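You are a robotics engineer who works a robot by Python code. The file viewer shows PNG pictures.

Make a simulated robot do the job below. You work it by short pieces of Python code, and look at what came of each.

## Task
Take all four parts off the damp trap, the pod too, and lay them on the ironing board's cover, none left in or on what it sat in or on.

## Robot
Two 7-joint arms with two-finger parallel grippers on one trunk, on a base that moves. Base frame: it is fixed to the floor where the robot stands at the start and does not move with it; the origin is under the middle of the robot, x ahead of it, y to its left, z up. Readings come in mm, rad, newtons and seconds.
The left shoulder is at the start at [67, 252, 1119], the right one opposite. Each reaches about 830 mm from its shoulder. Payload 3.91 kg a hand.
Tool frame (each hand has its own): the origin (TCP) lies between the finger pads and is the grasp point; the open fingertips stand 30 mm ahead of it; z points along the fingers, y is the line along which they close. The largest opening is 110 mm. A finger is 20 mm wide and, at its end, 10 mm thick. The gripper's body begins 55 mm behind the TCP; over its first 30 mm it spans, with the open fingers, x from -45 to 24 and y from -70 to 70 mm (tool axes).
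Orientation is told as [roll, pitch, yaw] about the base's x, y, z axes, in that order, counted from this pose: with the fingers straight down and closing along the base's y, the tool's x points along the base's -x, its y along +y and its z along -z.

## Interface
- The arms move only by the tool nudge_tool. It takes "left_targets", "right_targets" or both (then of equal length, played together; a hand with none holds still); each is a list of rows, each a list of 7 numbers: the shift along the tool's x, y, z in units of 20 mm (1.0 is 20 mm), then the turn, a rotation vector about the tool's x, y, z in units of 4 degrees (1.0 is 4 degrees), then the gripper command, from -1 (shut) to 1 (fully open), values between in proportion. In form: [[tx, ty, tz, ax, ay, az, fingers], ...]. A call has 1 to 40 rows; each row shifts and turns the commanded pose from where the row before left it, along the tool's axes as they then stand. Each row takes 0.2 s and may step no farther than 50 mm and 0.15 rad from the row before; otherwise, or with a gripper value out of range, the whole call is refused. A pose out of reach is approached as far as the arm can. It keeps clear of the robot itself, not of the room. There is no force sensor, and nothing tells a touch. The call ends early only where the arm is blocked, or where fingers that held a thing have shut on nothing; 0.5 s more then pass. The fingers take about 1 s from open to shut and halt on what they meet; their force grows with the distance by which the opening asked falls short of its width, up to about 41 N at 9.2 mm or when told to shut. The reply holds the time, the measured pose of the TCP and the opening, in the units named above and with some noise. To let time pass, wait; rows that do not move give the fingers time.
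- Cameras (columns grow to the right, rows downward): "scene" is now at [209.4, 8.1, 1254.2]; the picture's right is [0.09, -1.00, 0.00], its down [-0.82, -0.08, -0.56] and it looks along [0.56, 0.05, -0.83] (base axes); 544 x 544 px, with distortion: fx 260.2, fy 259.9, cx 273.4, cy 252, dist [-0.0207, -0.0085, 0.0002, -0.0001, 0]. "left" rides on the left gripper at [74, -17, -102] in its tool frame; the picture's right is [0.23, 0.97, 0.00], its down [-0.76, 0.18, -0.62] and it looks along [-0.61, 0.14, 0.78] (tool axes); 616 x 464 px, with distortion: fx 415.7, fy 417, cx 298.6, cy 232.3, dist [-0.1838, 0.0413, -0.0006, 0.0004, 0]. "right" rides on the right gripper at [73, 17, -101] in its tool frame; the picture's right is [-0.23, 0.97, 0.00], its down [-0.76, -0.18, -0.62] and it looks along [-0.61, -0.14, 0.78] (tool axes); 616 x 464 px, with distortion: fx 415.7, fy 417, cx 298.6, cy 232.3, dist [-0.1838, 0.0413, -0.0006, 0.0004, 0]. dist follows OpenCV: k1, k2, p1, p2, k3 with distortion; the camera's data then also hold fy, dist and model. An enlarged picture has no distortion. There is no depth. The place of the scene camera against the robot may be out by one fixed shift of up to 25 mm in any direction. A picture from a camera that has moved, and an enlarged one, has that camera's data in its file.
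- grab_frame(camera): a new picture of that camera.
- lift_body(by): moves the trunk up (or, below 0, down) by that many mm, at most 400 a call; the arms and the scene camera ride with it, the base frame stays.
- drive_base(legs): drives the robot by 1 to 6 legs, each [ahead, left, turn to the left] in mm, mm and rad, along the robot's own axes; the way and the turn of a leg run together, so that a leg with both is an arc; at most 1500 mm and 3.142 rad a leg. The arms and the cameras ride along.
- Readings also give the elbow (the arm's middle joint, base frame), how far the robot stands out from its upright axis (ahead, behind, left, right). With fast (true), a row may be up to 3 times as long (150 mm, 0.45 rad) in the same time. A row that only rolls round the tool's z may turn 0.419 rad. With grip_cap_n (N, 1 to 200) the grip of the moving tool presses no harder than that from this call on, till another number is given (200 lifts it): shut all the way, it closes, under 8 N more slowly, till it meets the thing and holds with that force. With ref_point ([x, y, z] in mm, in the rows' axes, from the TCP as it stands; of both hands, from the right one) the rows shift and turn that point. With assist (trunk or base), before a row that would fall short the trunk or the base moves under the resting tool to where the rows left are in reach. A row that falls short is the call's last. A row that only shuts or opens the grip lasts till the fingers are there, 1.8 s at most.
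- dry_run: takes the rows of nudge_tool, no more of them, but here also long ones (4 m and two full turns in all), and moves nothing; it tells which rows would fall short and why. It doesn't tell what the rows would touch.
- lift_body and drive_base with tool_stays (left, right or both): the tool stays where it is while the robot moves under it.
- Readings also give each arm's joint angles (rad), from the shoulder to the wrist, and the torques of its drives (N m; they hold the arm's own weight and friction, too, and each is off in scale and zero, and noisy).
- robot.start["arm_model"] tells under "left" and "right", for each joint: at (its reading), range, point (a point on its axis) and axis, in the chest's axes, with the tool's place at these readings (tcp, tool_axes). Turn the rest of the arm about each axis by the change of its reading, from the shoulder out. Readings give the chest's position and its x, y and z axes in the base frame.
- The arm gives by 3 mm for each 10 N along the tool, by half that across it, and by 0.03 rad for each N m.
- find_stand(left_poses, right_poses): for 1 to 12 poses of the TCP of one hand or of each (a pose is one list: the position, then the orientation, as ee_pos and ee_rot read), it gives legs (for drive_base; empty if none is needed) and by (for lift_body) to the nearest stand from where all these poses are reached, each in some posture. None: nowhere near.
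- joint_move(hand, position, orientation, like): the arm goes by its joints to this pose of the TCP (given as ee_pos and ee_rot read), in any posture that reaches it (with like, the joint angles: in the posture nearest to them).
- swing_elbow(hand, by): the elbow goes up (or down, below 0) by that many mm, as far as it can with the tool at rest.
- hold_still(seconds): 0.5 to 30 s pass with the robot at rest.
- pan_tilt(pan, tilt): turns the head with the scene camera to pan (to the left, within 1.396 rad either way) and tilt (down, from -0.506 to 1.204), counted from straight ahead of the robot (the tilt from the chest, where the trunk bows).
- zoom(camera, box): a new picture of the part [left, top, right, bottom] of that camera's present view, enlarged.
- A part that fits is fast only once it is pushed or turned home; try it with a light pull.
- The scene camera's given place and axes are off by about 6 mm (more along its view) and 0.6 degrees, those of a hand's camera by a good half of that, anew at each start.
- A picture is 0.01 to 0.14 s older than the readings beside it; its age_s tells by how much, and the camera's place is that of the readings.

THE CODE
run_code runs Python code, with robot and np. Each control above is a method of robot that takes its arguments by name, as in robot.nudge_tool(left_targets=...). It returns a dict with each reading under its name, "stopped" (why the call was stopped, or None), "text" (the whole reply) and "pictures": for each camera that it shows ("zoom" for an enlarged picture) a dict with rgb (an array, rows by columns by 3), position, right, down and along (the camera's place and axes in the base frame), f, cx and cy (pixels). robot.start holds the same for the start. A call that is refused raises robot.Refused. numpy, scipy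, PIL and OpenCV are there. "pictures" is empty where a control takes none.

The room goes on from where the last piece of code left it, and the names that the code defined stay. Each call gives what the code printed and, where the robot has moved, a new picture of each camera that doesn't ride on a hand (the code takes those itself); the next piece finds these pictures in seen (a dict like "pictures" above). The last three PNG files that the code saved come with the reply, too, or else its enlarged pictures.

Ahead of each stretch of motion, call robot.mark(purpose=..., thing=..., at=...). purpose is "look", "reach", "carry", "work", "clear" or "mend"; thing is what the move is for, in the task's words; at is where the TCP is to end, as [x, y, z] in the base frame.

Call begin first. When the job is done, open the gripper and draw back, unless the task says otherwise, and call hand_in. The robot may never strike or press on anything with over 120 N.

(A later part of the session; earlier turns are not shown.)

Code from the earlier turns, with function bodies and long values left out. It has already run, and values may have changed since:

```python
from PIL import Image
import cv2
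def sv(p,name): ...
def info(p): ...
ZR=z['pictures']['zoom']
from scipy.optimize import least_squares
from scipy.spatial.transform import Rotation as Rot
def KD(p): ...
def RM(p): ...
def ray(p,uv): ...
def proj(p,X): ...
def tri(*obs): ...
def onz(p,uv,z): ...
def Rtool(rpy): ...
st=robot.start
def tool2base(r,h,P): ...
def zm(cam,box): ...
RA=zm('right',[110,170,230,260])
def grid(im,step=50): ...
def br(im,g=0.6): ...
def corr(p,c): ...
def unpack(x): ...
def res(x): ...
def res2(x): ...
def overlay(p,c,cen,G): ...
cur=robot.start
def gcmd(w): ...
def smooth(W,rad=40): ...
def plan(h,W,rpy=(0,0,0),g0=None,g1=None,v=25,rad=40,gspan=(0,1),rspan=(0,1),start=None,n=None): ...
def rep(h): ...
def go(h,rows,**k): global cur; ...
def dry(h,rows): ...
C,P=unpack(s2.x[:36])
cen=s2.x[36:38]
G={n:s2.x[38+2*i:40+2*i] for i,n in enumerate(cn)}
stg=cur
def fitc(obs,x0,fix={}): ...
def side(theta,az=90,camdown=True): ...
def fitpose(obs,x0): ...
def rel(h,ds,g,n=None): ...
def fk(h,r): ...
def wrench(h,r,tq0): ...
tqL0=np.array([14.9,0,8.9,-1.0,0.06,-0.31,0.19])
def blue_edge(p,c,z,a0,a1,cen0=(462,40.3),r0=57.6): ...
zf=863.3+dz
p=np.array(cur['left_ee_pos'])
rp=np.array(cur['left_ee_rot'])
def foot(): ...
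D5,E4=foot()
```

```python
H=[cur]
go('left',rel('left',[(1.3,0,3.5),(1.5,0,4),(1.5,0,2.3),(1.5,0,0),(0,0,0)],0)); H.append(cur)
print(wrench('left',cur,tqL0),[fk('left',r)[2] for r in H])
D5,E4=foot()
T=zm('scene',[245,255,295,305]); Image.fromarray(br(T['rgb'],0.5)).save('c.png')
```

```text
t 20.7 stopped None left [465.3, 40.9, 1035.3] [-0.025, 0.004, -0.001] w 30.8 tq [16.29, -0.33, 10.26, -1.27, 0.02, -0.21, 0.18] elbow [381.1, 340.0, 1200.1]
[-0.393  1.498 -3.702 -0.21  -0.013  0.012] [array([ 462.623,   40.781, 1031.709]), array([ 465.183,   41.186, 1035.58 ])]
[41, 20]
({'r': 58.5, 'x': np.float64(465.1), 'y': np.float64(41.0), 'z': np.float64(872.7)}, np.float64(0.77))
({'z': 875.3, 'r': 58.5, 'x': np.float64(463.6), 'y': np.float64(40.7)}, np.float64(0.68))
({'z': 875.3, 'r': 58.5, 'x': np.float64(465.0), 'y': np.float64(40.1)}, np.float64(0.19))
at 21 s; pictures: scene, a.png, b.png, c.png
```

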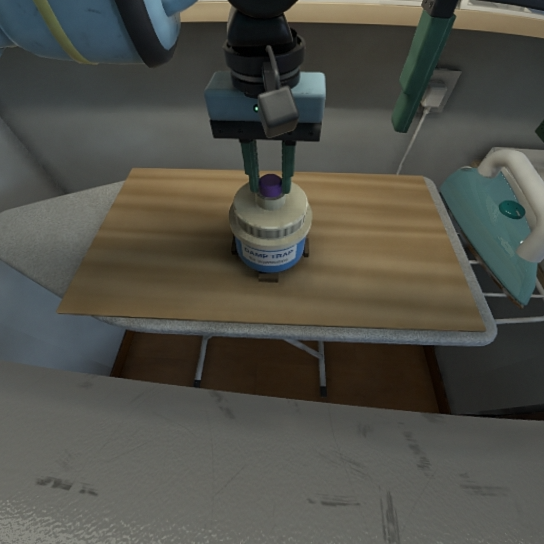

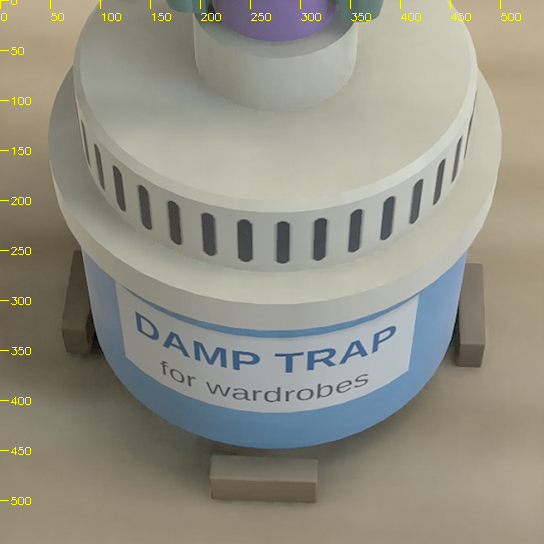

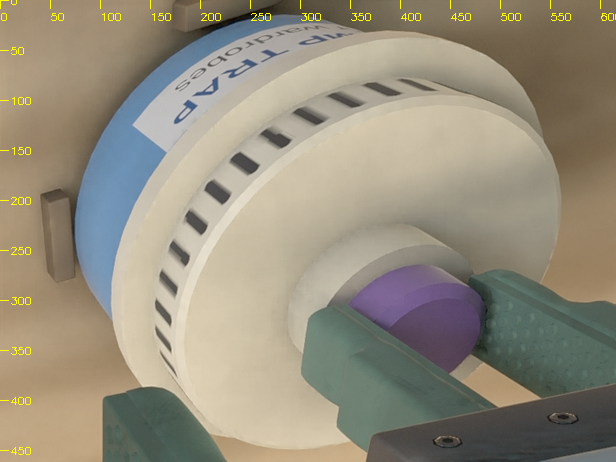

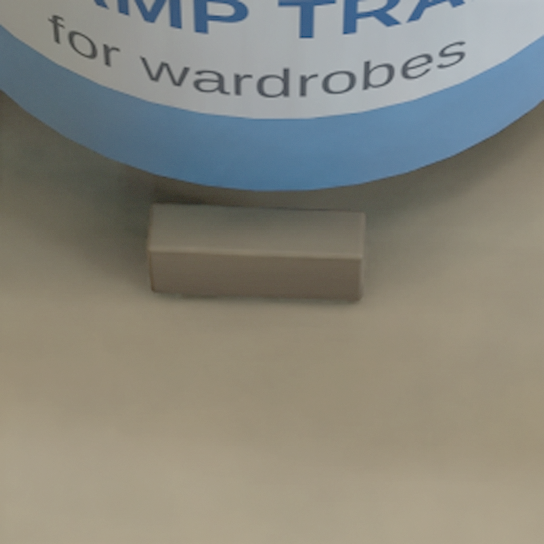

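```python
go('left',rel('left',[(0,0,-1.5),(0,0,-2),(0,0,-2.2),(-0.5,0,-2),(-1.2,0,-1.8),(-1.3,0,-1.3),(-0.5,0,-0.5)],0)); H.append(cur)
print(wrench('left',cur,tqL0),fk('left',cur)[2],fk('left',stg)[2])
D5,E4=foot()
G2={n:(z,r) for n,(z,r) in G.items() if n in('podtop','socktop','fltop','flbot','lidtop')}
Image.fromarray(overlay(E4,C['R'],cen,G2)).save('b.png')
```

```text
t 22.4 stopped None left [462.4, 42.6, 1031.2] [-0.021, -0.005, 0.005] w 30.7 tq [9.1, -3.76, 5.12, 0.95, 0.59, 1.61, 0.22] elbow [378.3, 340.7, 1204.4]
[ 1.971  7.359 16.212  0.63   0.22  -0.032] [ 461.515   42.286 1030.428] [ 460.399   41.473 1023.12 ]
[44, 20]
({'r': 58.5, 'x': np.float64(462.9), 'y': np.float64(39.3), 'z': np.float64(872.4)}, np.float64(0.62))
({'z': 871.2, 'r': 58.5, 'x': np.float64(463.5), 'y': np.float64(39.4)}, np.float64(0.43))
({'z': 871.2, 'r': 58.5, 'x': np.float64(463.5), 'y': np.float64(39.5)}, np.float64(0.55))
at 22 s; pictures: scene, a.png, b.png
```

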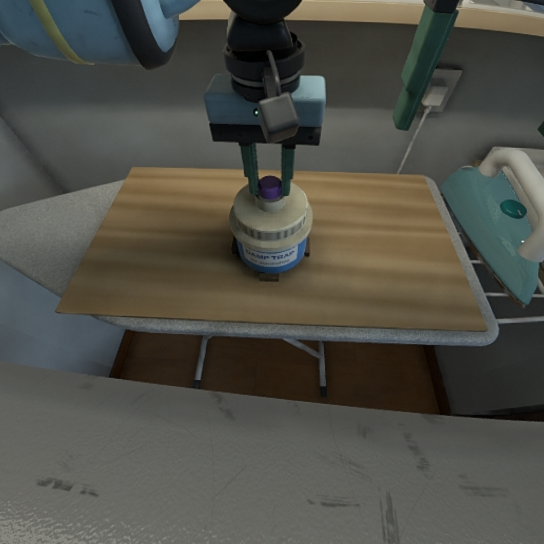

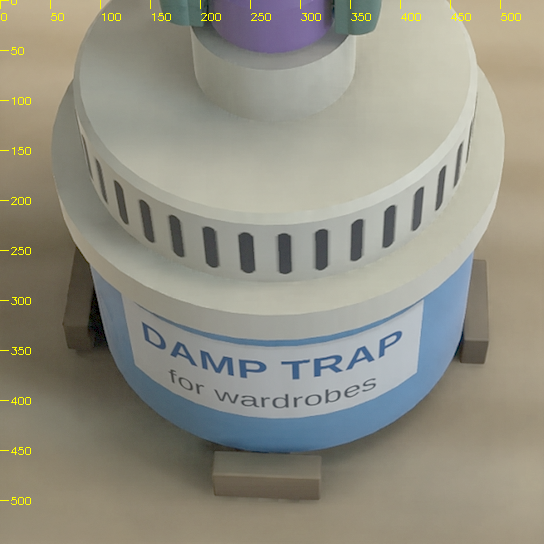

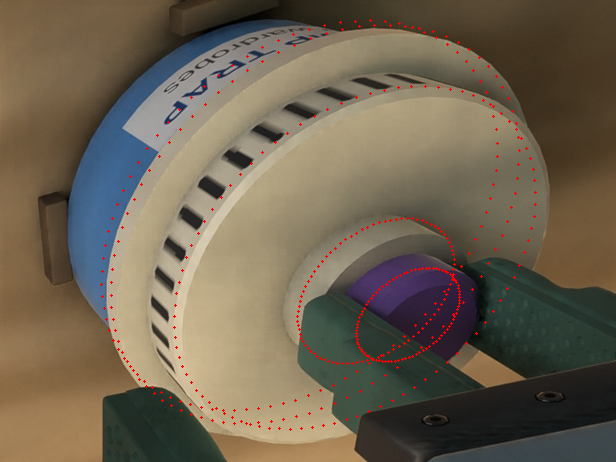

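```python
def rel6(h,ds,g,ref=None):
    # ds rows: base-frame shift of the ref point (mm) and base-frame rotation vector (rad)
    R=Rtool(cur[h+'_ee_rot']); ref=np.zeros(3) if ref is None else np.array(ref,float); rows=[]
    for d in ds:
        d=np.array(d,float); Rn=Rot.from_rotvec(d[3:6]).as_matrix()@R; dp=d[:3]+R@ref-Rn@ref
        rows.append([*map(float,R.T@dp/20),*map(float,np.degrees(R.T@d[3:6])/4),gcmd(g)]); R=Rn
    return rows
go('left',rel6('left',[(0.4,0.6,2.2,-0.012,0,0),(0.3,0.6,2.2,-0.016,0,0),(0.3,0.6,1.6,-0.016,0,0),(0,0.6,1.0,-0.016,0,0),(0,0.8,0,0,0,0)],0,[0,4,160])); H.append(cur)
print(wrench('left',cur,tqL0),fk('left',cur)[2])
D5,E4=foot()
```

```text
t 23.9 stopped None left [462.5, 51.9, 1029.6] [-0.085, 0.006, -0.002] w 30.7 tq [15.83, 0.12, 10.87, -1.0, 0.08, 0.12, 0.13] elbow [373.9, 364.8, 1193.9]
[ 1.119 -0.293 -3.205  0.439  0.282  0.033] [ 463.466   51.465 1029.945]
[38, 20]
({'r': 58.5, 'x': np.float64(462.7), 'y': np.float64(40.6), 'z': np.float64(871.5)}, np.float64(0.66))
({'z': 869.5999999999999, 'r': 58.5, 'x': np.float64(463.7), 'y': np.float64(40.8)}, np.float64(0.82))
({'z': 869.5999999999999, 'r': 58.5, 'x': np.float64(463.4), 'y': np.float64(40.9)}, np.float64(0.49))
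at 24 s; pictures: scene, a.png, b.png
```

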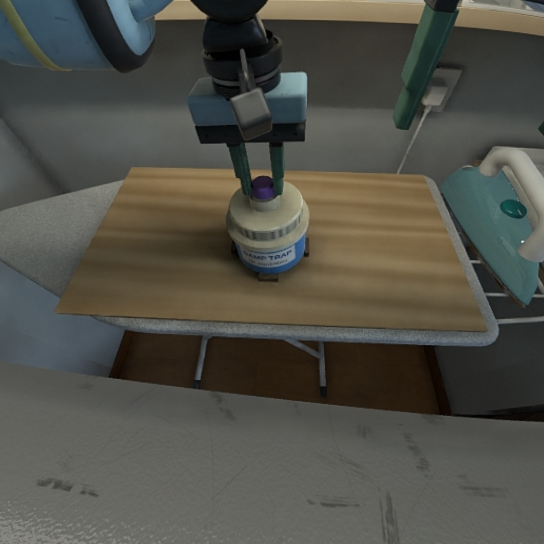

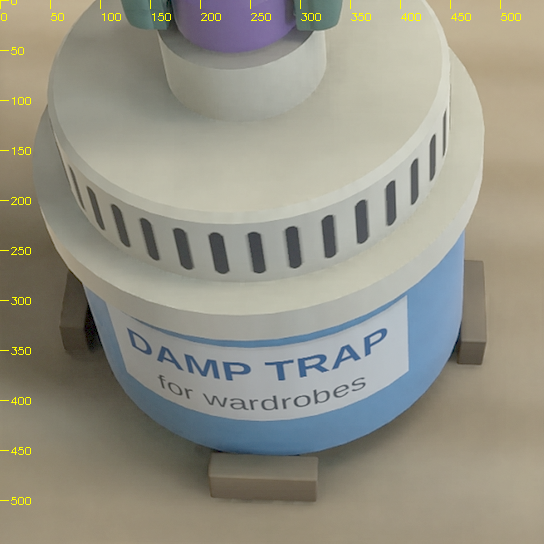

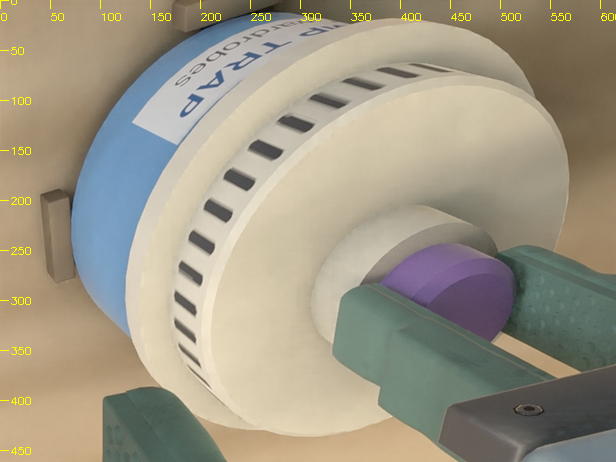

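```python
go('left',rel6('left',[(0,0.4,-1.2,0.012,0,0),(0,0.3,-1.7,0.018,0,0),(-0.5,0,-1.7,0.018,0,0),(-0.8,-0.8,-1.4,0.012,0,0),(-0.7,-1.0,-0.9,0.004,0,0)],0,[0,4,160])); H.append(cur)
print(wrench('left',cur,tqL0),fk('left',cur)[2])
D5,E4=foot()
Image.fromarray(overlay(E4,C['R'],cen,G2)).save('b.png')
```

```text
t 25.2 stopped None left [461.6, 43.8, 1031.1] [-0.027, 0.0, 0.005] w 30.7 tq [11.13, -3.29, 6.27, 0.1, 0.6, 1.01, 0.2] elbow [379.2, 346.2, 1201.6]
[ 0.006  7.594 10.288 -0.008 -0.281 -0.004] [ 461.349   43.404 1030.396]
[43, 20]
({'r': 58.5, 'x': np.float64(463.5), 'y': np.float64(38.9), 'z': np.float64(869.7)}, np.float64(1.16))
({'z': 871.0999999999999, 'r': 58.5, 'x': np.float64(463.0), 'y': np.float64(39.5)}, np.float64(0.63))
({'z': 871.0999999999999, 'r': 58.5, 'x': np.float64(463.4), 'y': np.float64(37.6)}, np.float64(0.22))
at 25 s; pictures: scene, a.png, b.png
```

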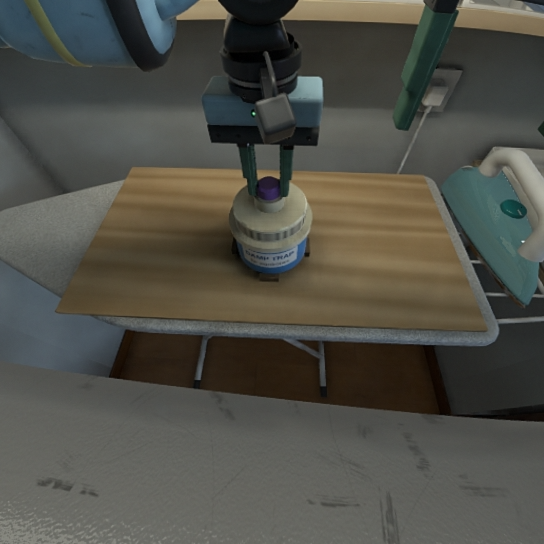

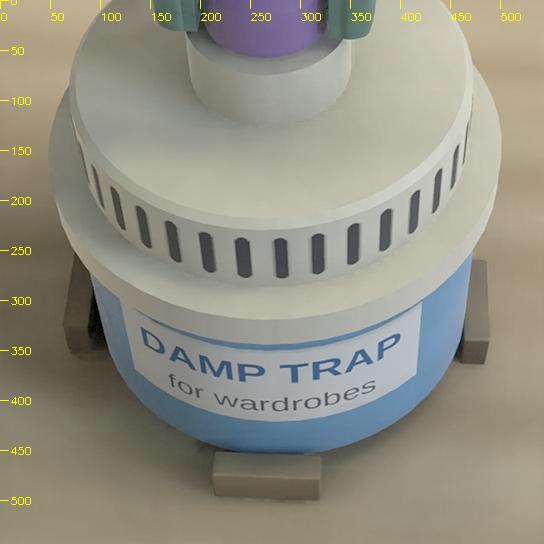

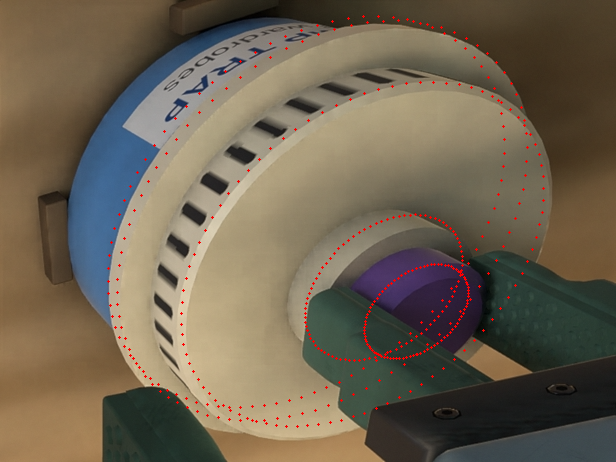

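```python
go('left',rel6('left',[(0.3,0.3,2.6,-0.007,0,0),(0.3,0.5,2.8,-0.009,0,0),(0.2,0.8,2.1,-0.009,0,0),(0,1.5,0.3,0,0,0),(0,1.2,0,0,0,0)],0,[0,4,160])); H.append(cur)
w=wrench('left',cur,tqL0); print(w,fk('left',cur)[2])
D5,E4=foot()
```

```text
t 26.6 stopped None left [461.7, 48.1, 1032.3] [-0.052, 0.001, -0.001] w 30.7 tq [16.18, 0.35, 10.24, -1.11, 0.04, -0.18, 0.19] elbow [373.3, 353.3, 1197.1]
[ 0.823 -0.763 -3.222  0.24   0.198 -0.01 ] [ 461.468   46.626 1031.592]
[38, 20]
({'r': 58.5, 'x': np.float64(463.4), 'y': np.float64(41.0), 'z': np.float64(871.9)}, np.float64(0.69))
({'z': 872.3, 'r': 58.5, 'x': np.float64(463.1), 'y': np.float64(40.7)}, np.float64(0.41))
({'z': 872.3, 'r': 58.5, 'x': np.float64(463.7), 'y': np.float64(40.9)}, np.float64(0.3))
at 27 s; pictures: scene, a.png, b.png
```

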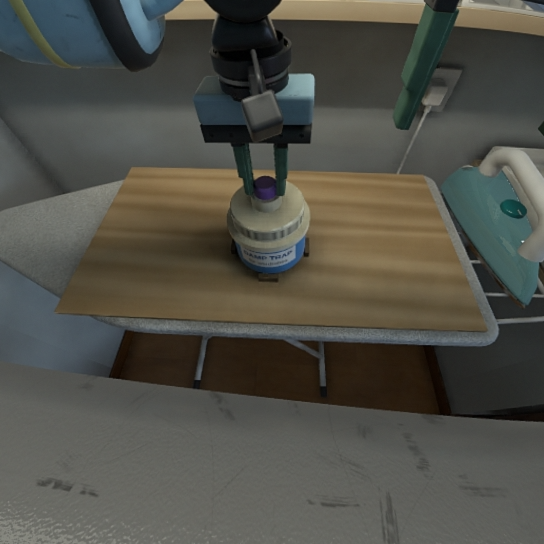

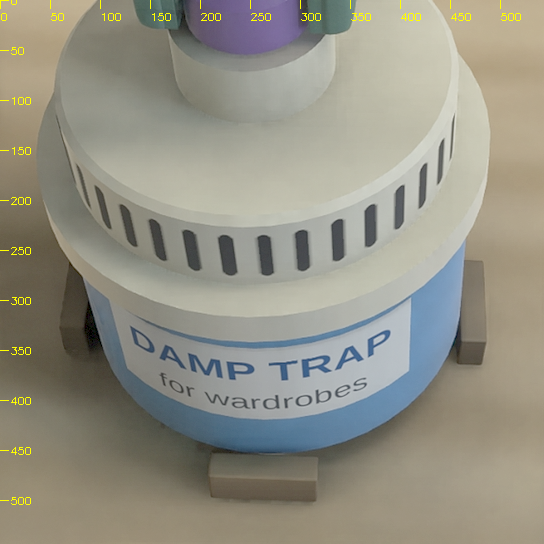

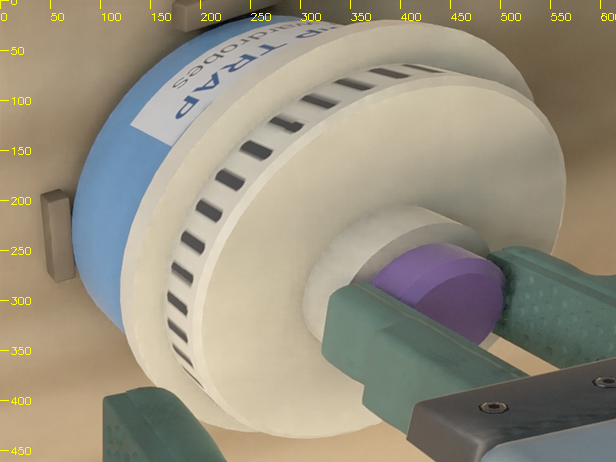

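```python
go('left',rel('left',[(0,0.8,-0.8),(0,0.6,-1.3),(0,0.4,-1.5),(0,0.2,-1.4),(0,0,-1.0)],0)); H.append(cur)
w=wrench('left',cur,tqL0); print(w,fk('left',cur)[2])
D5,E4=foot()
```

```text
t 27.9 stopped None left [462.7, 49.3, 1026.2] [-0.061, 0.003, -0.002] w 30.7 tq [15.55, 0.44, 9.53, -1.46, -0.12, -0.89, 0.15] elbow [374.6, 359.8, 1192.2]
[-1.343 -0.601 -2.834 -0.514 -0.19   0.054] [ 462.09    50.169 1025.939]
[37, 20]
({'r': 58.5, 'x': np.float64(461.8), 'y': np.float64(41.7), 'z': np.float64(871.2)}, np.float64(1.86))
({'z': 866.2, 'r': 58.5, 'x': np.float64(464.3), 'y': np.float64(41.9)}, np.float64(2.05))
({'z': 866.2, 'r': 58.5, 'x': np.float64(463.8), 'y': np.float64(42.6)}, np.float64(0.22))
at 28 s; pictures: scene, a.png, b.png
```

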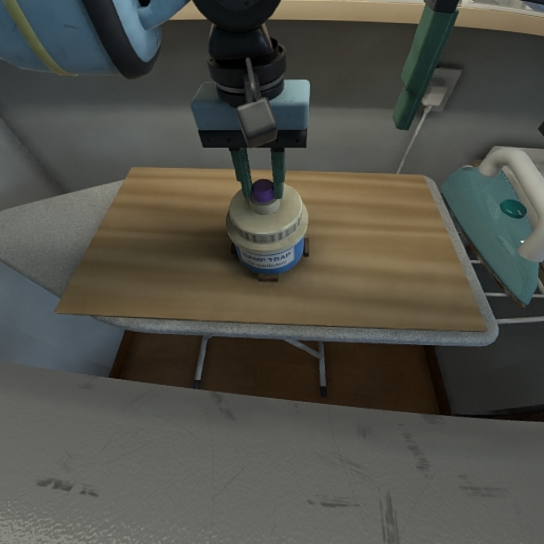

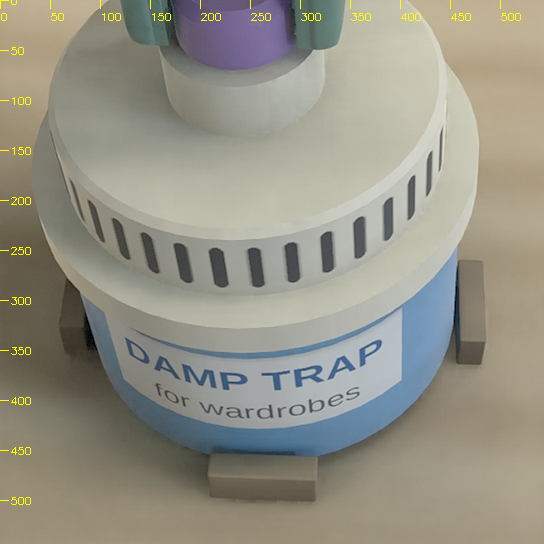

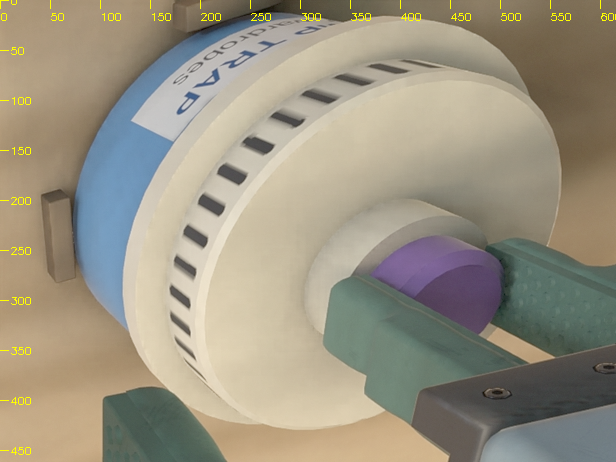

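```python
go('left',rel6('left',[(0,-0.8,-1.0,0.004,0,0),(-0.3,-1.8,-1.1,0.007,0,0),(-0.4,-2.2,-0.8,0.008,0,0),(-0.3,-1.9,-0.5,0.006,0,0),(0,-0.8,-0.2,0.003,0,0)],0,[0,4,160])); H.append(cur)
w=wrench('left',cur,tqL0); print(w,fk('left',cur)[2])
D5=zm('scene',[210,170,330,290]);E4=zm('right',[410,0,616,160])
Image.fromarray(br(overlay(D5,C['S'],cen,G2))).save('a.png');Image.fromarray(overlay(E4,C['R'],cen,G2)).save('b.png')
```

```text
t 29.0 stopped None left [462.4, 40.7, 1021.8] [-0.011, 0.004, 0.0] w 30.7 tq [14.82, -1.28, 10.16, -0.55, 0.3, 0.4, 0.25] elbow [382.4, 337.3, 1197.0]
[ 1.686  3.014 -0.617  0.175  0.201 -0.062] [ 460.824   39.78  1022.692]
at 29 s; pictures: scene, a.png, b.png
```

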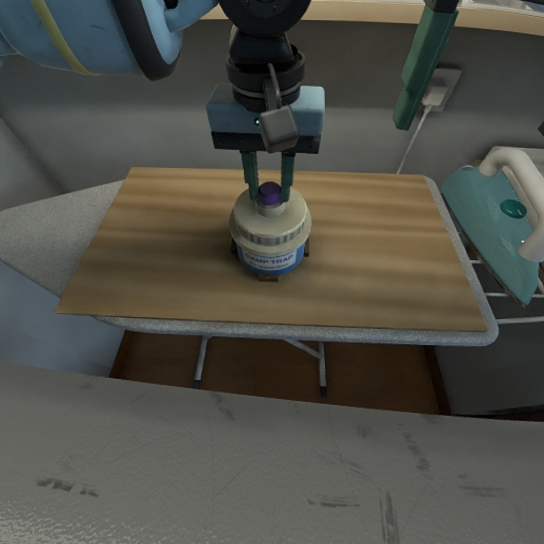

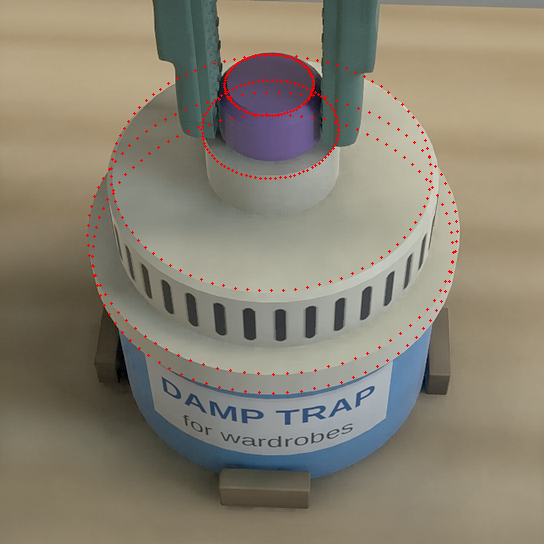

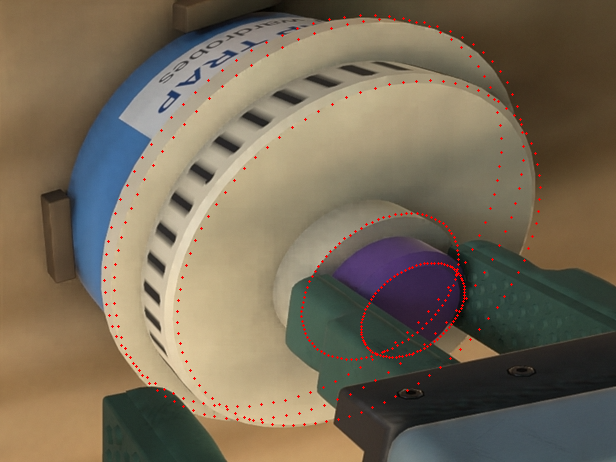

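```python
AZ=70; rpyS,RS=side(68,AZ,True); hS=np.array([np.cos(np.radians(AZ)),np.sin(np.radians(AZ)),0])
c3=np.array([462,40.0,0])
def tcpS(along,ztip): return c3+along*hS+[0,0,ztip]-30*RS[:,2]
pre=tcpS(-30,962); fin=tcpS(8,953)
rows=plan('right',[(412,-135,1030),tcpS(-75,966),pre],rpy=rpyS,g0=110,g1=110,rspan=(0,0.75),n=24,rad=50)
print(np.abs(np.array(rows)).max(0),np.linalg.norm(np.array(rows)[:,3:6],axis=1).max())
t=robot.dry_run(right_targets=rows)['text']; print(t)
if t.startswith('every'):
    robot.mark(purpose='reach',thing='damp trap',at=[float(a) for a in fin])
    go('right',rows); H.append(cur); print(pre,rpyS,cur['right_joint angles'])
    R2=robot.grab_frame(camera='right')['pictures']['right']; Image.fromarray(br(overlay(R2,C['R'],cen,G))).save('a.png'); sv(R2,'b.png')
```

```text
[0.323 0.176 0.776 0.858 1.227 1.271 1.   ] 1.9636888362153324
every row is in reach
t 34.0 stopped None right [443.4, -13.6, 973.6] [-0.005, -1.186, 1.224] w 110.1 tq [12.09, 1.58, 7.2, 2.17, -0.24, -0.71, 0.06] elbow [298.6, -475.9, 1026.4]
[442.226 -14.329 973.238] [-0.    -1.187  1.222] [1.646, 0.82, -1.36, 2.25, -2.171, 0.51, -2.801]
at 34 s; pictures: scene, a.png, b.png
```

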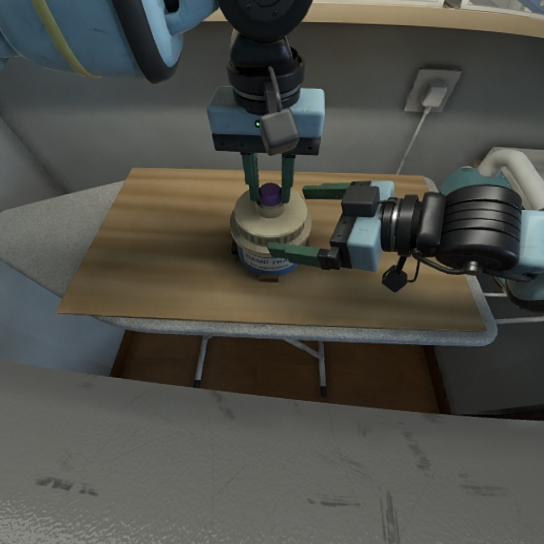

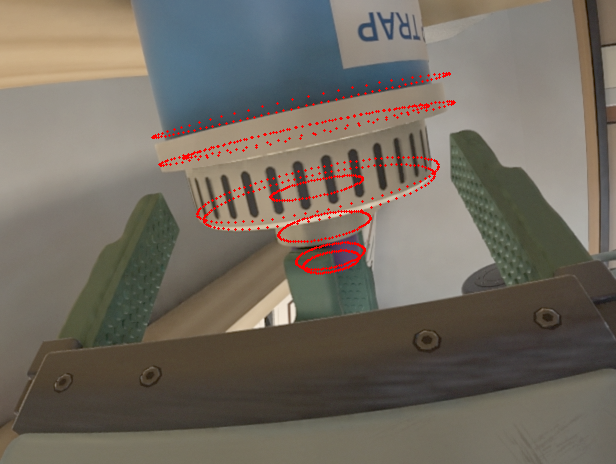

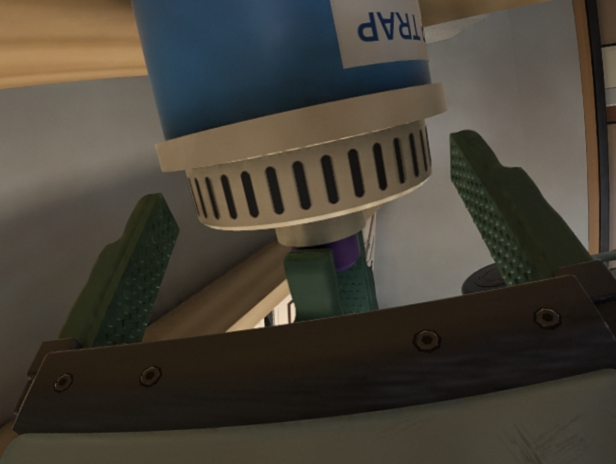

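```python
ZR2=zm('right',[140,50,460,290]); Image.fromarray(grid(br(cv2.resize(ZR2['rgb'],None,fx=2,fy=2,interpolation=cv2.INTER_CUBIC)),100)).save('a.png')
T=zm('scene',[210,160,350,300]); Image.fromarray(br(T['rgb'])).save('b.png')
print(fk('right',cur)[2],info(ZR2))
```

```text
[441.67  -14.525 972.426] {'position': array([ 385.2, -119.6,  943.9]), 'right': array([-0.886,  0.413,  0.209]), 'down': array([ 0.067, -0.334,  0.94 ]), 'along': array([0.458, 0.847, 0.268]), 'f': 748.6, 'cx': 305.3, 'cy': 352.2, 'age_s': 0.039}
at 34 s; pictures: a.png, b.png
```

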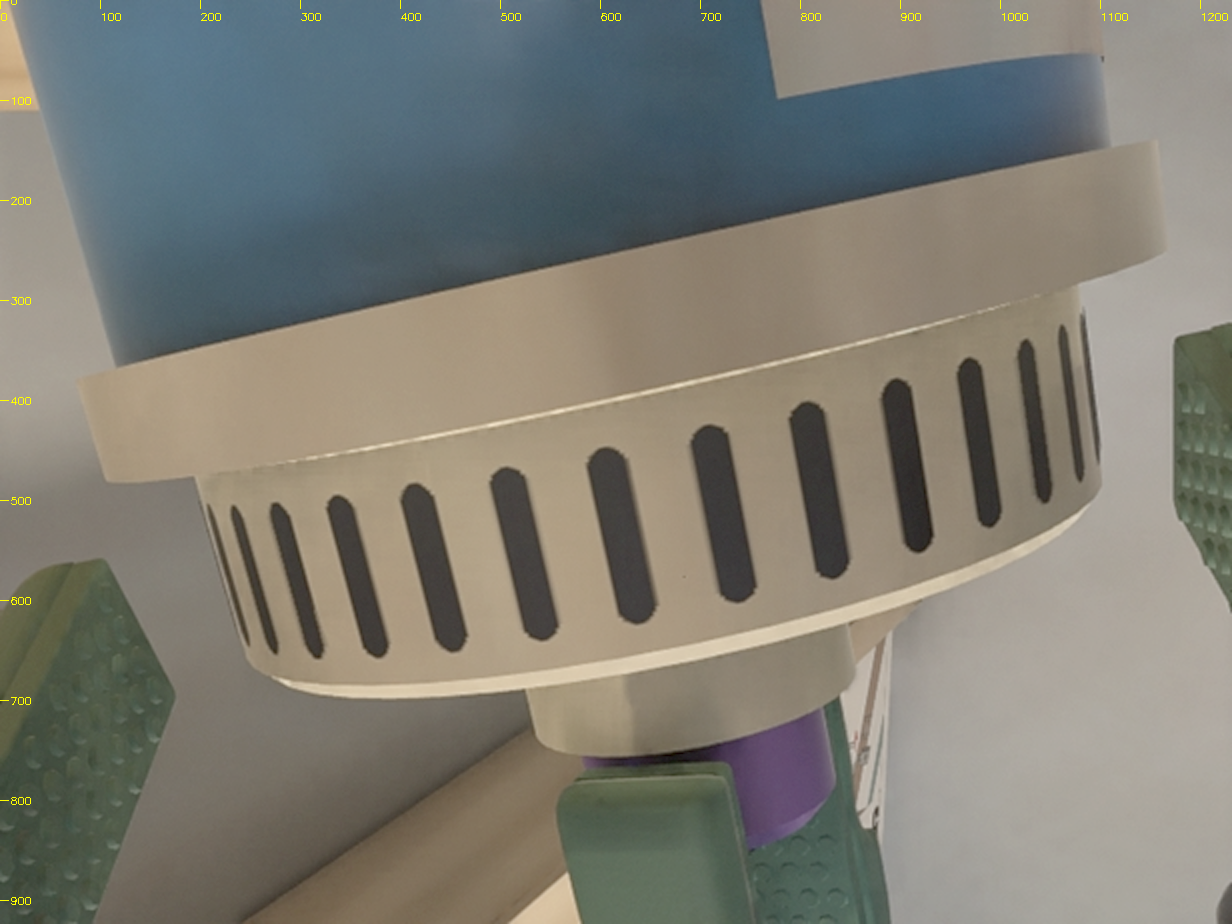

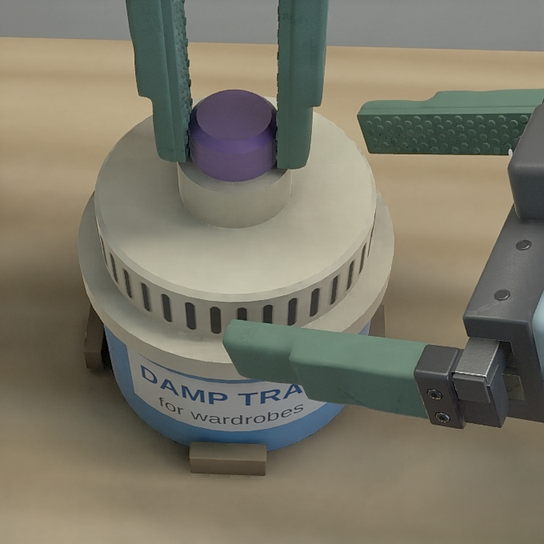

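```python
def cdist(q,c,z,r,uv):
    t=np.linspace(0,2*np.pi,721); Pp=proj(q,np.c_[c[0]+r*np.cos(t),c[1]+r*np.sin(t),z+0*t])
    toc=np.array(q['position'][:2])-c; near=(np.c_[np.cos(t),np.sin(t)]@toc)>r*0.6
    a=Pp[:-1][near[:-1]];b=Pp[1:][near[:-1]];d=b-a;u=np.clip(((uv-a)*d).sum(1)/(d*d).sum(1),0,1)
    e=uv-(a+u[:,None]*d); i=np.argmin((e*e).sum(1)); return np.linalg.norm(e[i])*np.sign(d[i,0]*e[i,1]-d[i,1]*e[i,0])
def sil(q,c,r,uv):
    o,d=ray(q,uv); d2=d[:2]/np.linalg.norm(d[:2]); v=c-o[:2]; return abs(v[0]*d2[1]-v[1]*d2[0])-r
q=corr(ZR2,C['R']); h2=lambda a:(np.array(a,float)-0.5)/2
edges={'flbot':[(200,346),(400,299),(600,254),(800,211),(1000,169)],'fltop':[(150,481),(400,441),(600,401),(800,355),(1000,303),(1130,266)],
'lidcham':[(330,682),(450,684),(600,666),(800,622),(1000,553)],'socktop':[(600,755),(700,748),(800,713)]}
sils={'fl':[(80,381),(105,478),(1158,143),(1167,249)],'lid':[(197,480),(247,660),(1079,288),(1102,485)],'tub':[(12,10),(116,362),(1110,145)],'sock':[(526,692),(535,735),(849,627),(855,680)]}
def f(v):
    c=v[:2]; zz=dict(zip(edges,v[2:6])); rr=dict(fl=v[6],lid=v[7],tub=v[8],sock=v[9]); r=[]
    for n,k in zip(edges,['fl','fl','lid','sock']): r+=[cdist(q,c,zz[n],rr[k],h2(u))*0.2 for u in edges[n]]
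    for k in sils: r+=[sil(q,c,rr[k],h2(u)) for u in sils[k]]
    return r+[(v[6]-62.3)*3,(v[8]-58.4)*3]
s3=least_squares(f,[462,40,932,943,967,987,62.3,53,58.4,21]); print(s3.x,s3.fun.round(1))
qa=corr(RA,C['R']); tipsC=(tool2base(st,'right',[[10,-55,30],[10,55,30],[0,0,0]])-qa['position'])@RM(qa)
tips=q['position']+tipsC@RM(q).T; print(tips)
lat=RS[:,1]; mid=tips[:2].mean(0); cc=np.r_[s3.x[:2],s3.x[3]]
print('along',(cc-mid)@hS,'lateral',(cc-mid)@lat,'dz',(cc-mid)[2],lat)
print(proj(corr(T,C['S']),tool2base(cur,'right',[[10,-55,30],[-10,-55,30],[-10,55,30],[10,65,30]])))
```

```text
[465.482  44.66  934.014 945.218 969.525 989.402  62.385  53.136  58.308  21.07 ] [-0.   0.   0.1 -0.  -0.1 -0.2 -0.1 -0.1  0.   0.2  0.1  0.4 -0.1 -0.3 -0.1  0.2  0.  -0.3  0.2 -0.1  0.3  0.4  0.2 -0.   0.1  0.  -0.1 -0.3 -0.3
 -0.3  0.   0.2  0.1 -0.3  0.3 -0.3]
[[504.668  -8.333 952.375]
 [401.291  29.259 952.098]
 [444.723 -12.091 972.807]]
along 36.41046828506079 lateral -0.0525463901109983 dz -7.0193503939766515 [-0.94   0.342 -0.   ]
[[366.151 145.169]
 [352.906 105.239]
 [230.7   306.775]
 [238.337 366.413]]
at 34 s; pictures: none, as the robot has not moved
```

```python
def relpath(h,W,g0,g1=None,**k):
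    p=np.array(cur[h+'_ee_pos']); k.setdefault('rpy',None)
    return plan(h,[p+np.array(w,float) for w in W],g0=g0,g1=g1,**k)
go('right',relpath('right',[38*hS+[0,0,-3],41*hS+[0,0,-5.8]],110,n=8,rad=6)); H.append(cur); tqR0=np.array(cur['right_joint torques'])
print(wrench('left',cur,tqL0))
R3=robot.grab_frame(camera='right')['pictures']['right']; Image.fromarray(br(R3['rgb'])).save('a.png')
robot.mark(purpose='work',thing='damp trap',at=[float(a) for a in cur['right_ee_pos']])
go('right',[[0,0,0,0,0,0,-1]],grip_cap_n=30); H.append(cur)
print(wrench('left',cur,tqL0),wrench('right',cur,tqR0))
R4=robot.grab_frame(camera='right')['pictures']['right']; Image.fromarray(br(R4['rgb'])).save('b.png')
```

```text
t 35.9 stopped None right [457.2, 26.1, 966.6] [-0.001, -1.183, 1.222] w 110.1 tq [12.67, 0.59, 7.36, 2.39, -0.25, -0.72, -0.08] elbow [320.7, -435.2, 1007.0]
[ 0.698  2.355 -1.314  0.375  0.064  0.017]
t 36.7 stopped None right [456.5, 26.2, 966.6] [0.0, -1.183, 1.222] w 105.2 tq [13.24, 1.98, 7.38, 1.62, -0.38, -0.4, 0.09] elbow [320.7, -435.2, 1007.0]
[ 0.841  3.135 -1.696 -0.003 -0.088 -0.009] [-0.195  2.088 -0.287  0.03  -0.005  0.459]
at 37 s; pictures: scene, a.png, b.png
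```

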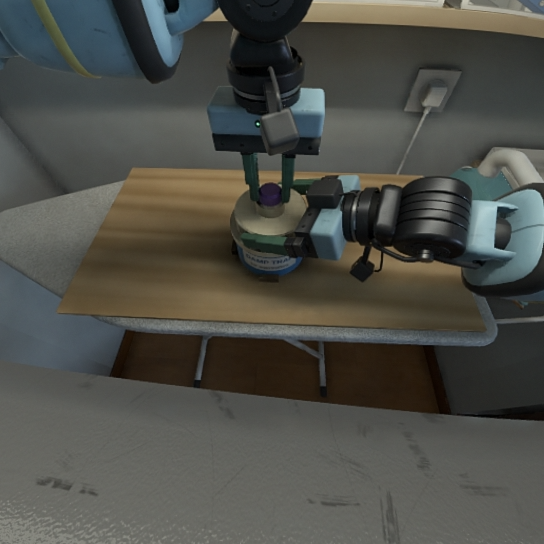

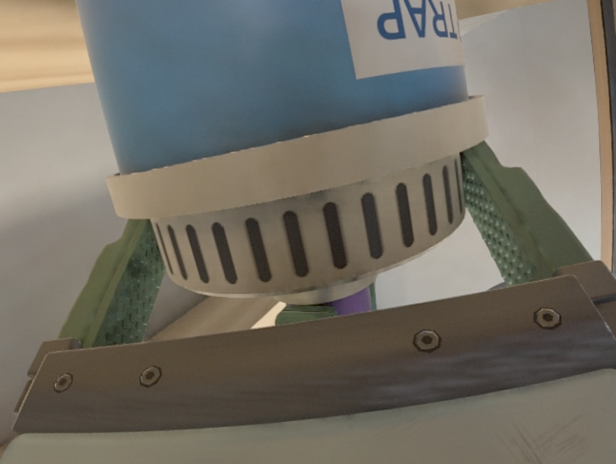

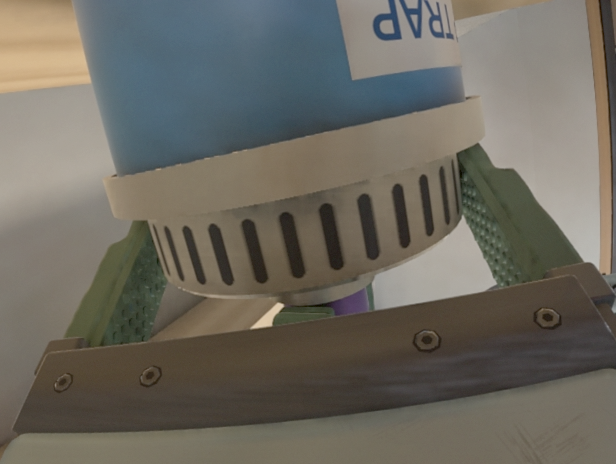

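```python
robot.mark(purpose='work',thing='pod',at=[462,40,1060])
go('left',rel('left',[(0,0.3,1.5),(0,0.3,2.5),(0,0,2.5),(0,0,2.5),(0,0,1.5)],0),grip_cap_n=30); H.append(cur)
print(wrench('left',cur,tqL0),wrench('right',cur,tqR0),cur['right_ee_pos'],fk('left',cur)[2])
T=zm('scene',[220,150,320,250]); Image.fromarray(br(T['rgb'])).save('a.png')
R4=robot.grab_frame(camera='right')['pictures']['right']; Image.fromarray(br(R4['rgb'])).save('b.png')
```

```text
t 38.1 stopped None left [461.6, 39.8, 1033.4] [-0.026, 0.002, 0.0] w 30.5 tq [15.25, 0.24, 9.18, -0.96, 0.13, -0.3, 0.15] elbow [379.6, 341.9, 1202.3]
[ 0.474 -0.8   -0.817  0.17   0.026  0.039] [-1.496  1.687 -0.407  0.326 -0.234 -0.273] [456.6, 26.1, 966.6] [ 460.614   39.655 1032.457]
at 38 s; pictures: scene, a.png, b.png
```

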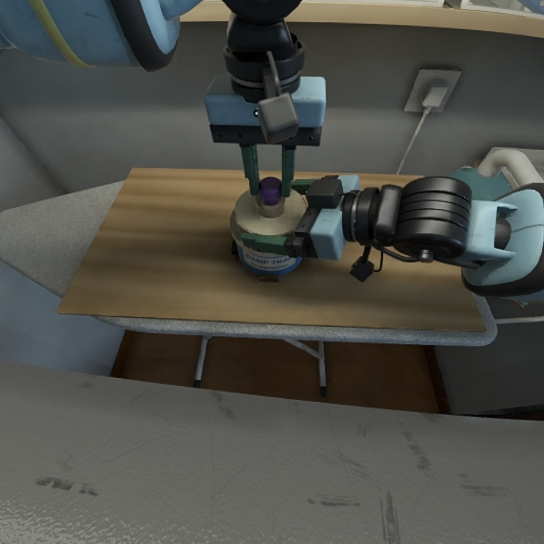

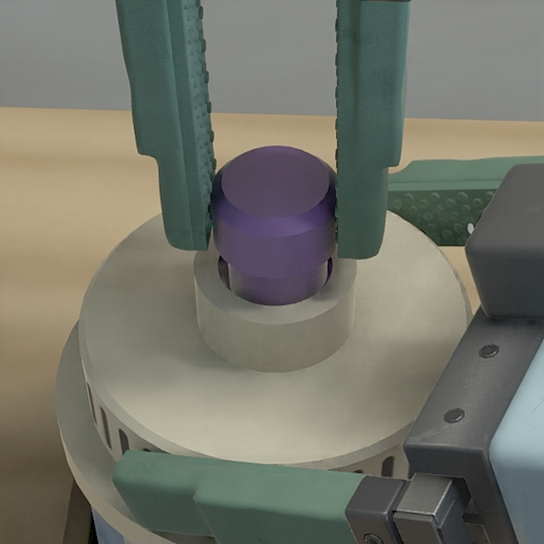

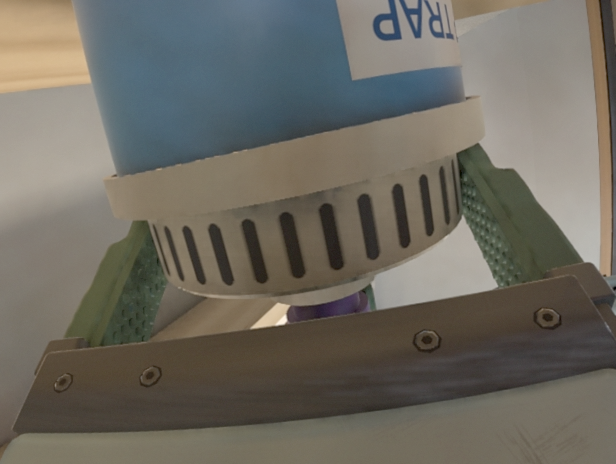

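```python
robot.mark(purpose='carry',thing='pod',at=[380,180,916])
go('left',relpath('left',[(0,0,30)],0,n=4)); H.append(cur)
print(wrench('left',cur,tqL0),fk('left',cur)[2])
T=zm('scene',[220,130,320,230]); Image.fromarray(grid(br(T['rgb']))).save('a.png')
```

```text
t 39.4 stopped None left [461.1, 39.1, 1063.6] [-0.026, 0.003, 0.0] w 30.5 tq [14.91, 0.33, 9.12, -1.53, 0.14, -0.36, 0.14] elbow [376.1, 337.1, 1217.3]
[-1.759  0.067 -1.126 -0.05  -0.419  0.06 ] [ 460.297   39.19  1062.942]
at 39 s; pictures: scene, a.png
```

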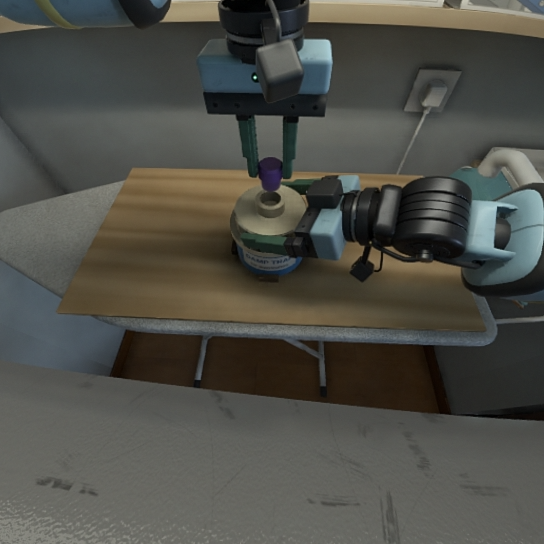

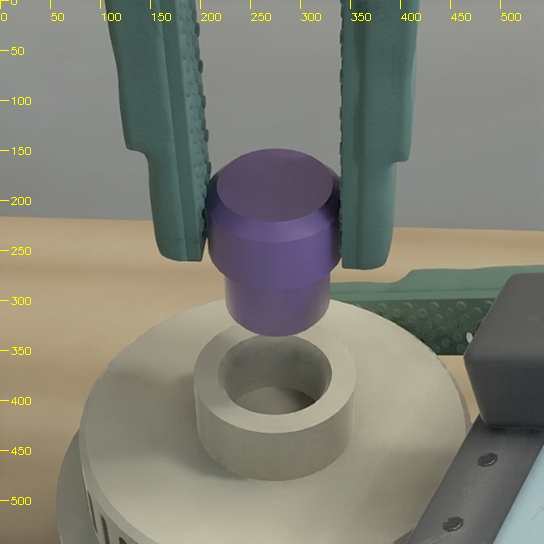

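```python
a=fitc([('S',T,[(217,186),(275,149),(333,186),(275,222)])],(462,40,1043.5,13),fix={'z':1043.5}); print(a)
b=fitc([('S',T,[(225,303),(277,337),(330,303),(245,329),(310,329)])],(462,40,1008,13),fix={'x':a[0]['x'],'y':a[0]['y']}); print(b)
hp=1043.5-b[0]['z']; print('pod height',hp)
zT=866.0
zput=zT+ (1023.2-(1003.4+3.2)) + hp; print(zput)
rows=plan('left',[(380,180,1045),(380,180,zput+6)],rpy=(-0.016,0.002,0),g0=0,g1=0,v=32,rad=70)
t=robot.dry_run(left_targets=rows)['text']; print(t)
if t.startswith('every') and 30<hp<40:
    go('left',rows); H.append(cur); tqa=np.array(cur['left_joint torques']); print(fk('left',cur)[2])
    T=zm('scene',[130,230,230,330]); Image.fromarray(grid(br(T['rgb']))).save('a.png')
    L5=robot.grab_frame(camera='left')['pictures']['left']; Image.fromarray(br(L5['rgb'])).save('b.png')
```

```text
({'z': 1043.5, 'x': np.float64(463.9), 'y': np.float64(38.8), 'r': np.float64(13.0)}, np.float64(0.14))
({'x': np.float64(463.9), 'y': np.float64(38.8), 'z': np.float64(1009.6), 'r': np.float64(13.0)}, np.float64(0.2))
pod height 33.89999999999998
916.5
every row is in reach
t 42.3 stopped None left [378.4, 181.6, 921.8] [-0.015, 0.003, 0.0] w 30.5 tq [10.94, -0.48, 7.64, 1.1, -0.01, -0.21, 0.22] elbow [308.2, 485.0, 1139.2]
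[378.226 182.223 922.169]
at 42 s; pictures: scene, a.png, b.png
```

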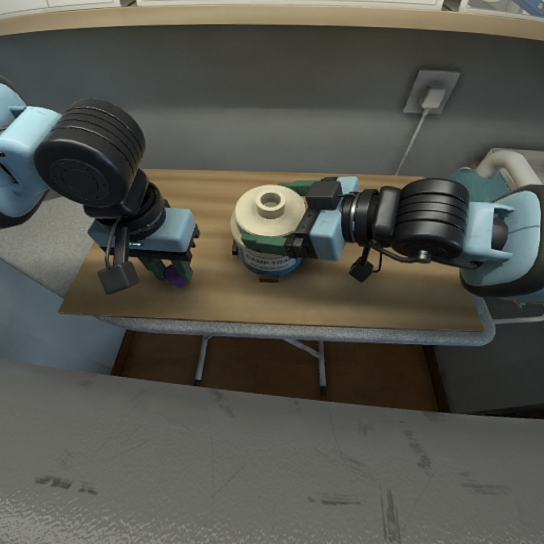

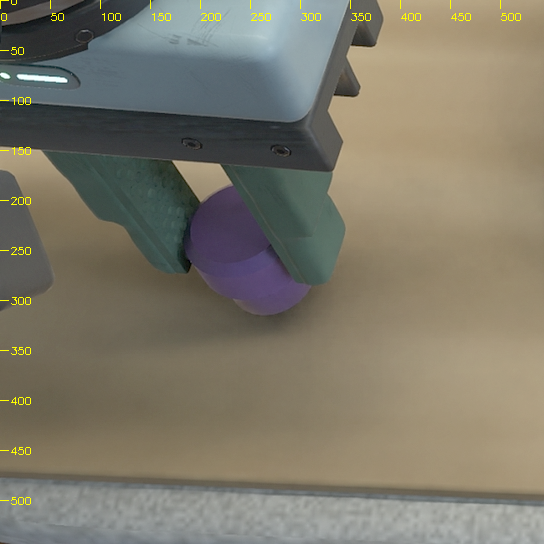

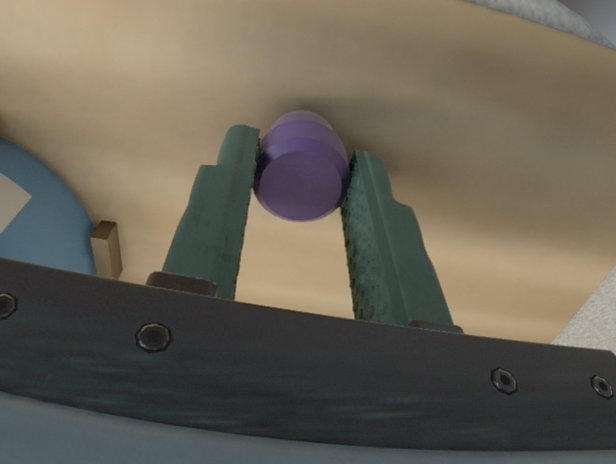

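```python
go('left',rel('left',[(0,0,-2),(0,0,-2.5),(0,0,-2),(0,0,-1.2)],0)); H.append(cur)
print(wrench('left',cur,tqa),fk('left',cur)[2])
```

```text
t 43.4 stopped None left [378.7, 182.5, 918.1] [-0.013, 0.001, 0.0] w 30.5 tq [9.67, -1.73, 6.25, 1.22, 0.42, -0.01, 0.22] elbow [306.2, 479.1, 1136.1]
[-0.688  4.063  3.952 -0.511 -0.532  0.008] [378.439 180.869 917.78 ]
at 43 s; pictures: scene
```

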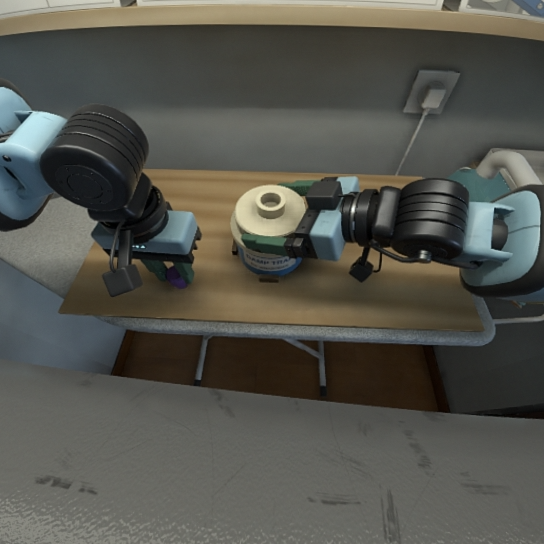

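```python
robot.mark(purpose='clear',thing='pod',at=[379,181,975])
go('left',rel('left',[(0,0,2.4)],0)+[[0,0,0,0,0,0,gcmd(40)],[0,0,0,0,0,0,gcmd(52)]]); H.append(cur)
def est(h): 
    off={'left':np.array([0.6,0,0.3]),'right':np.array([1,0.3,0.5])}[h]
    return 0.5*(np.array(cur[h+'_ee_pos'])+fk(h,cur)[2]+off),cur[h+'_ee_rot']
robot.mark(purpose='reach',thing='lid of the damp trap',at=[461.5,39.7,1006])
p=est('left')[0]
go('left',plan('left',[(p[0],p[1],1060),(461.5,39.7,1060),(461.5,39.7,1030)],rpy=(0,0,0),g0=52,g1=62,v=32,rad=[70,35],start=est('left'))); H.append(cur); print(est('left'))
ZL3=zm('left',[160,20,440,230]); Image.fromarray(grid(br(ZL3['rgb']))).save('a.png')
T=zm('scene',[130,180,330,330]); Image.fromarray(br(T['rgb'])).save('b.png')
```

```text
t 44.5 stopped None left [378.3, 180.2, 916.1] [-0.013, 0.003, 0.0] w 51.6 tq [11.33, -0.49, 7.98, 1.0, 0.08, -0.3, 0.17] elbow [307.2, 483.5, 1133.6]
t 47.7 stopped None left [462.7, 39.5, 1028.4] [-0.001, -0.001, -0.002] w 60.5 tq [14.76, -0.56, 8.84, -1.15, 0.02, -0.23, 0.12] elbow [378.9, 334.6, 1202.3]
(array([ 462.954,   39.37 , 1028.216]), [-0.001, -0.001, -0.002])
at 48 s; pictures: scene, a.png, b.png
```

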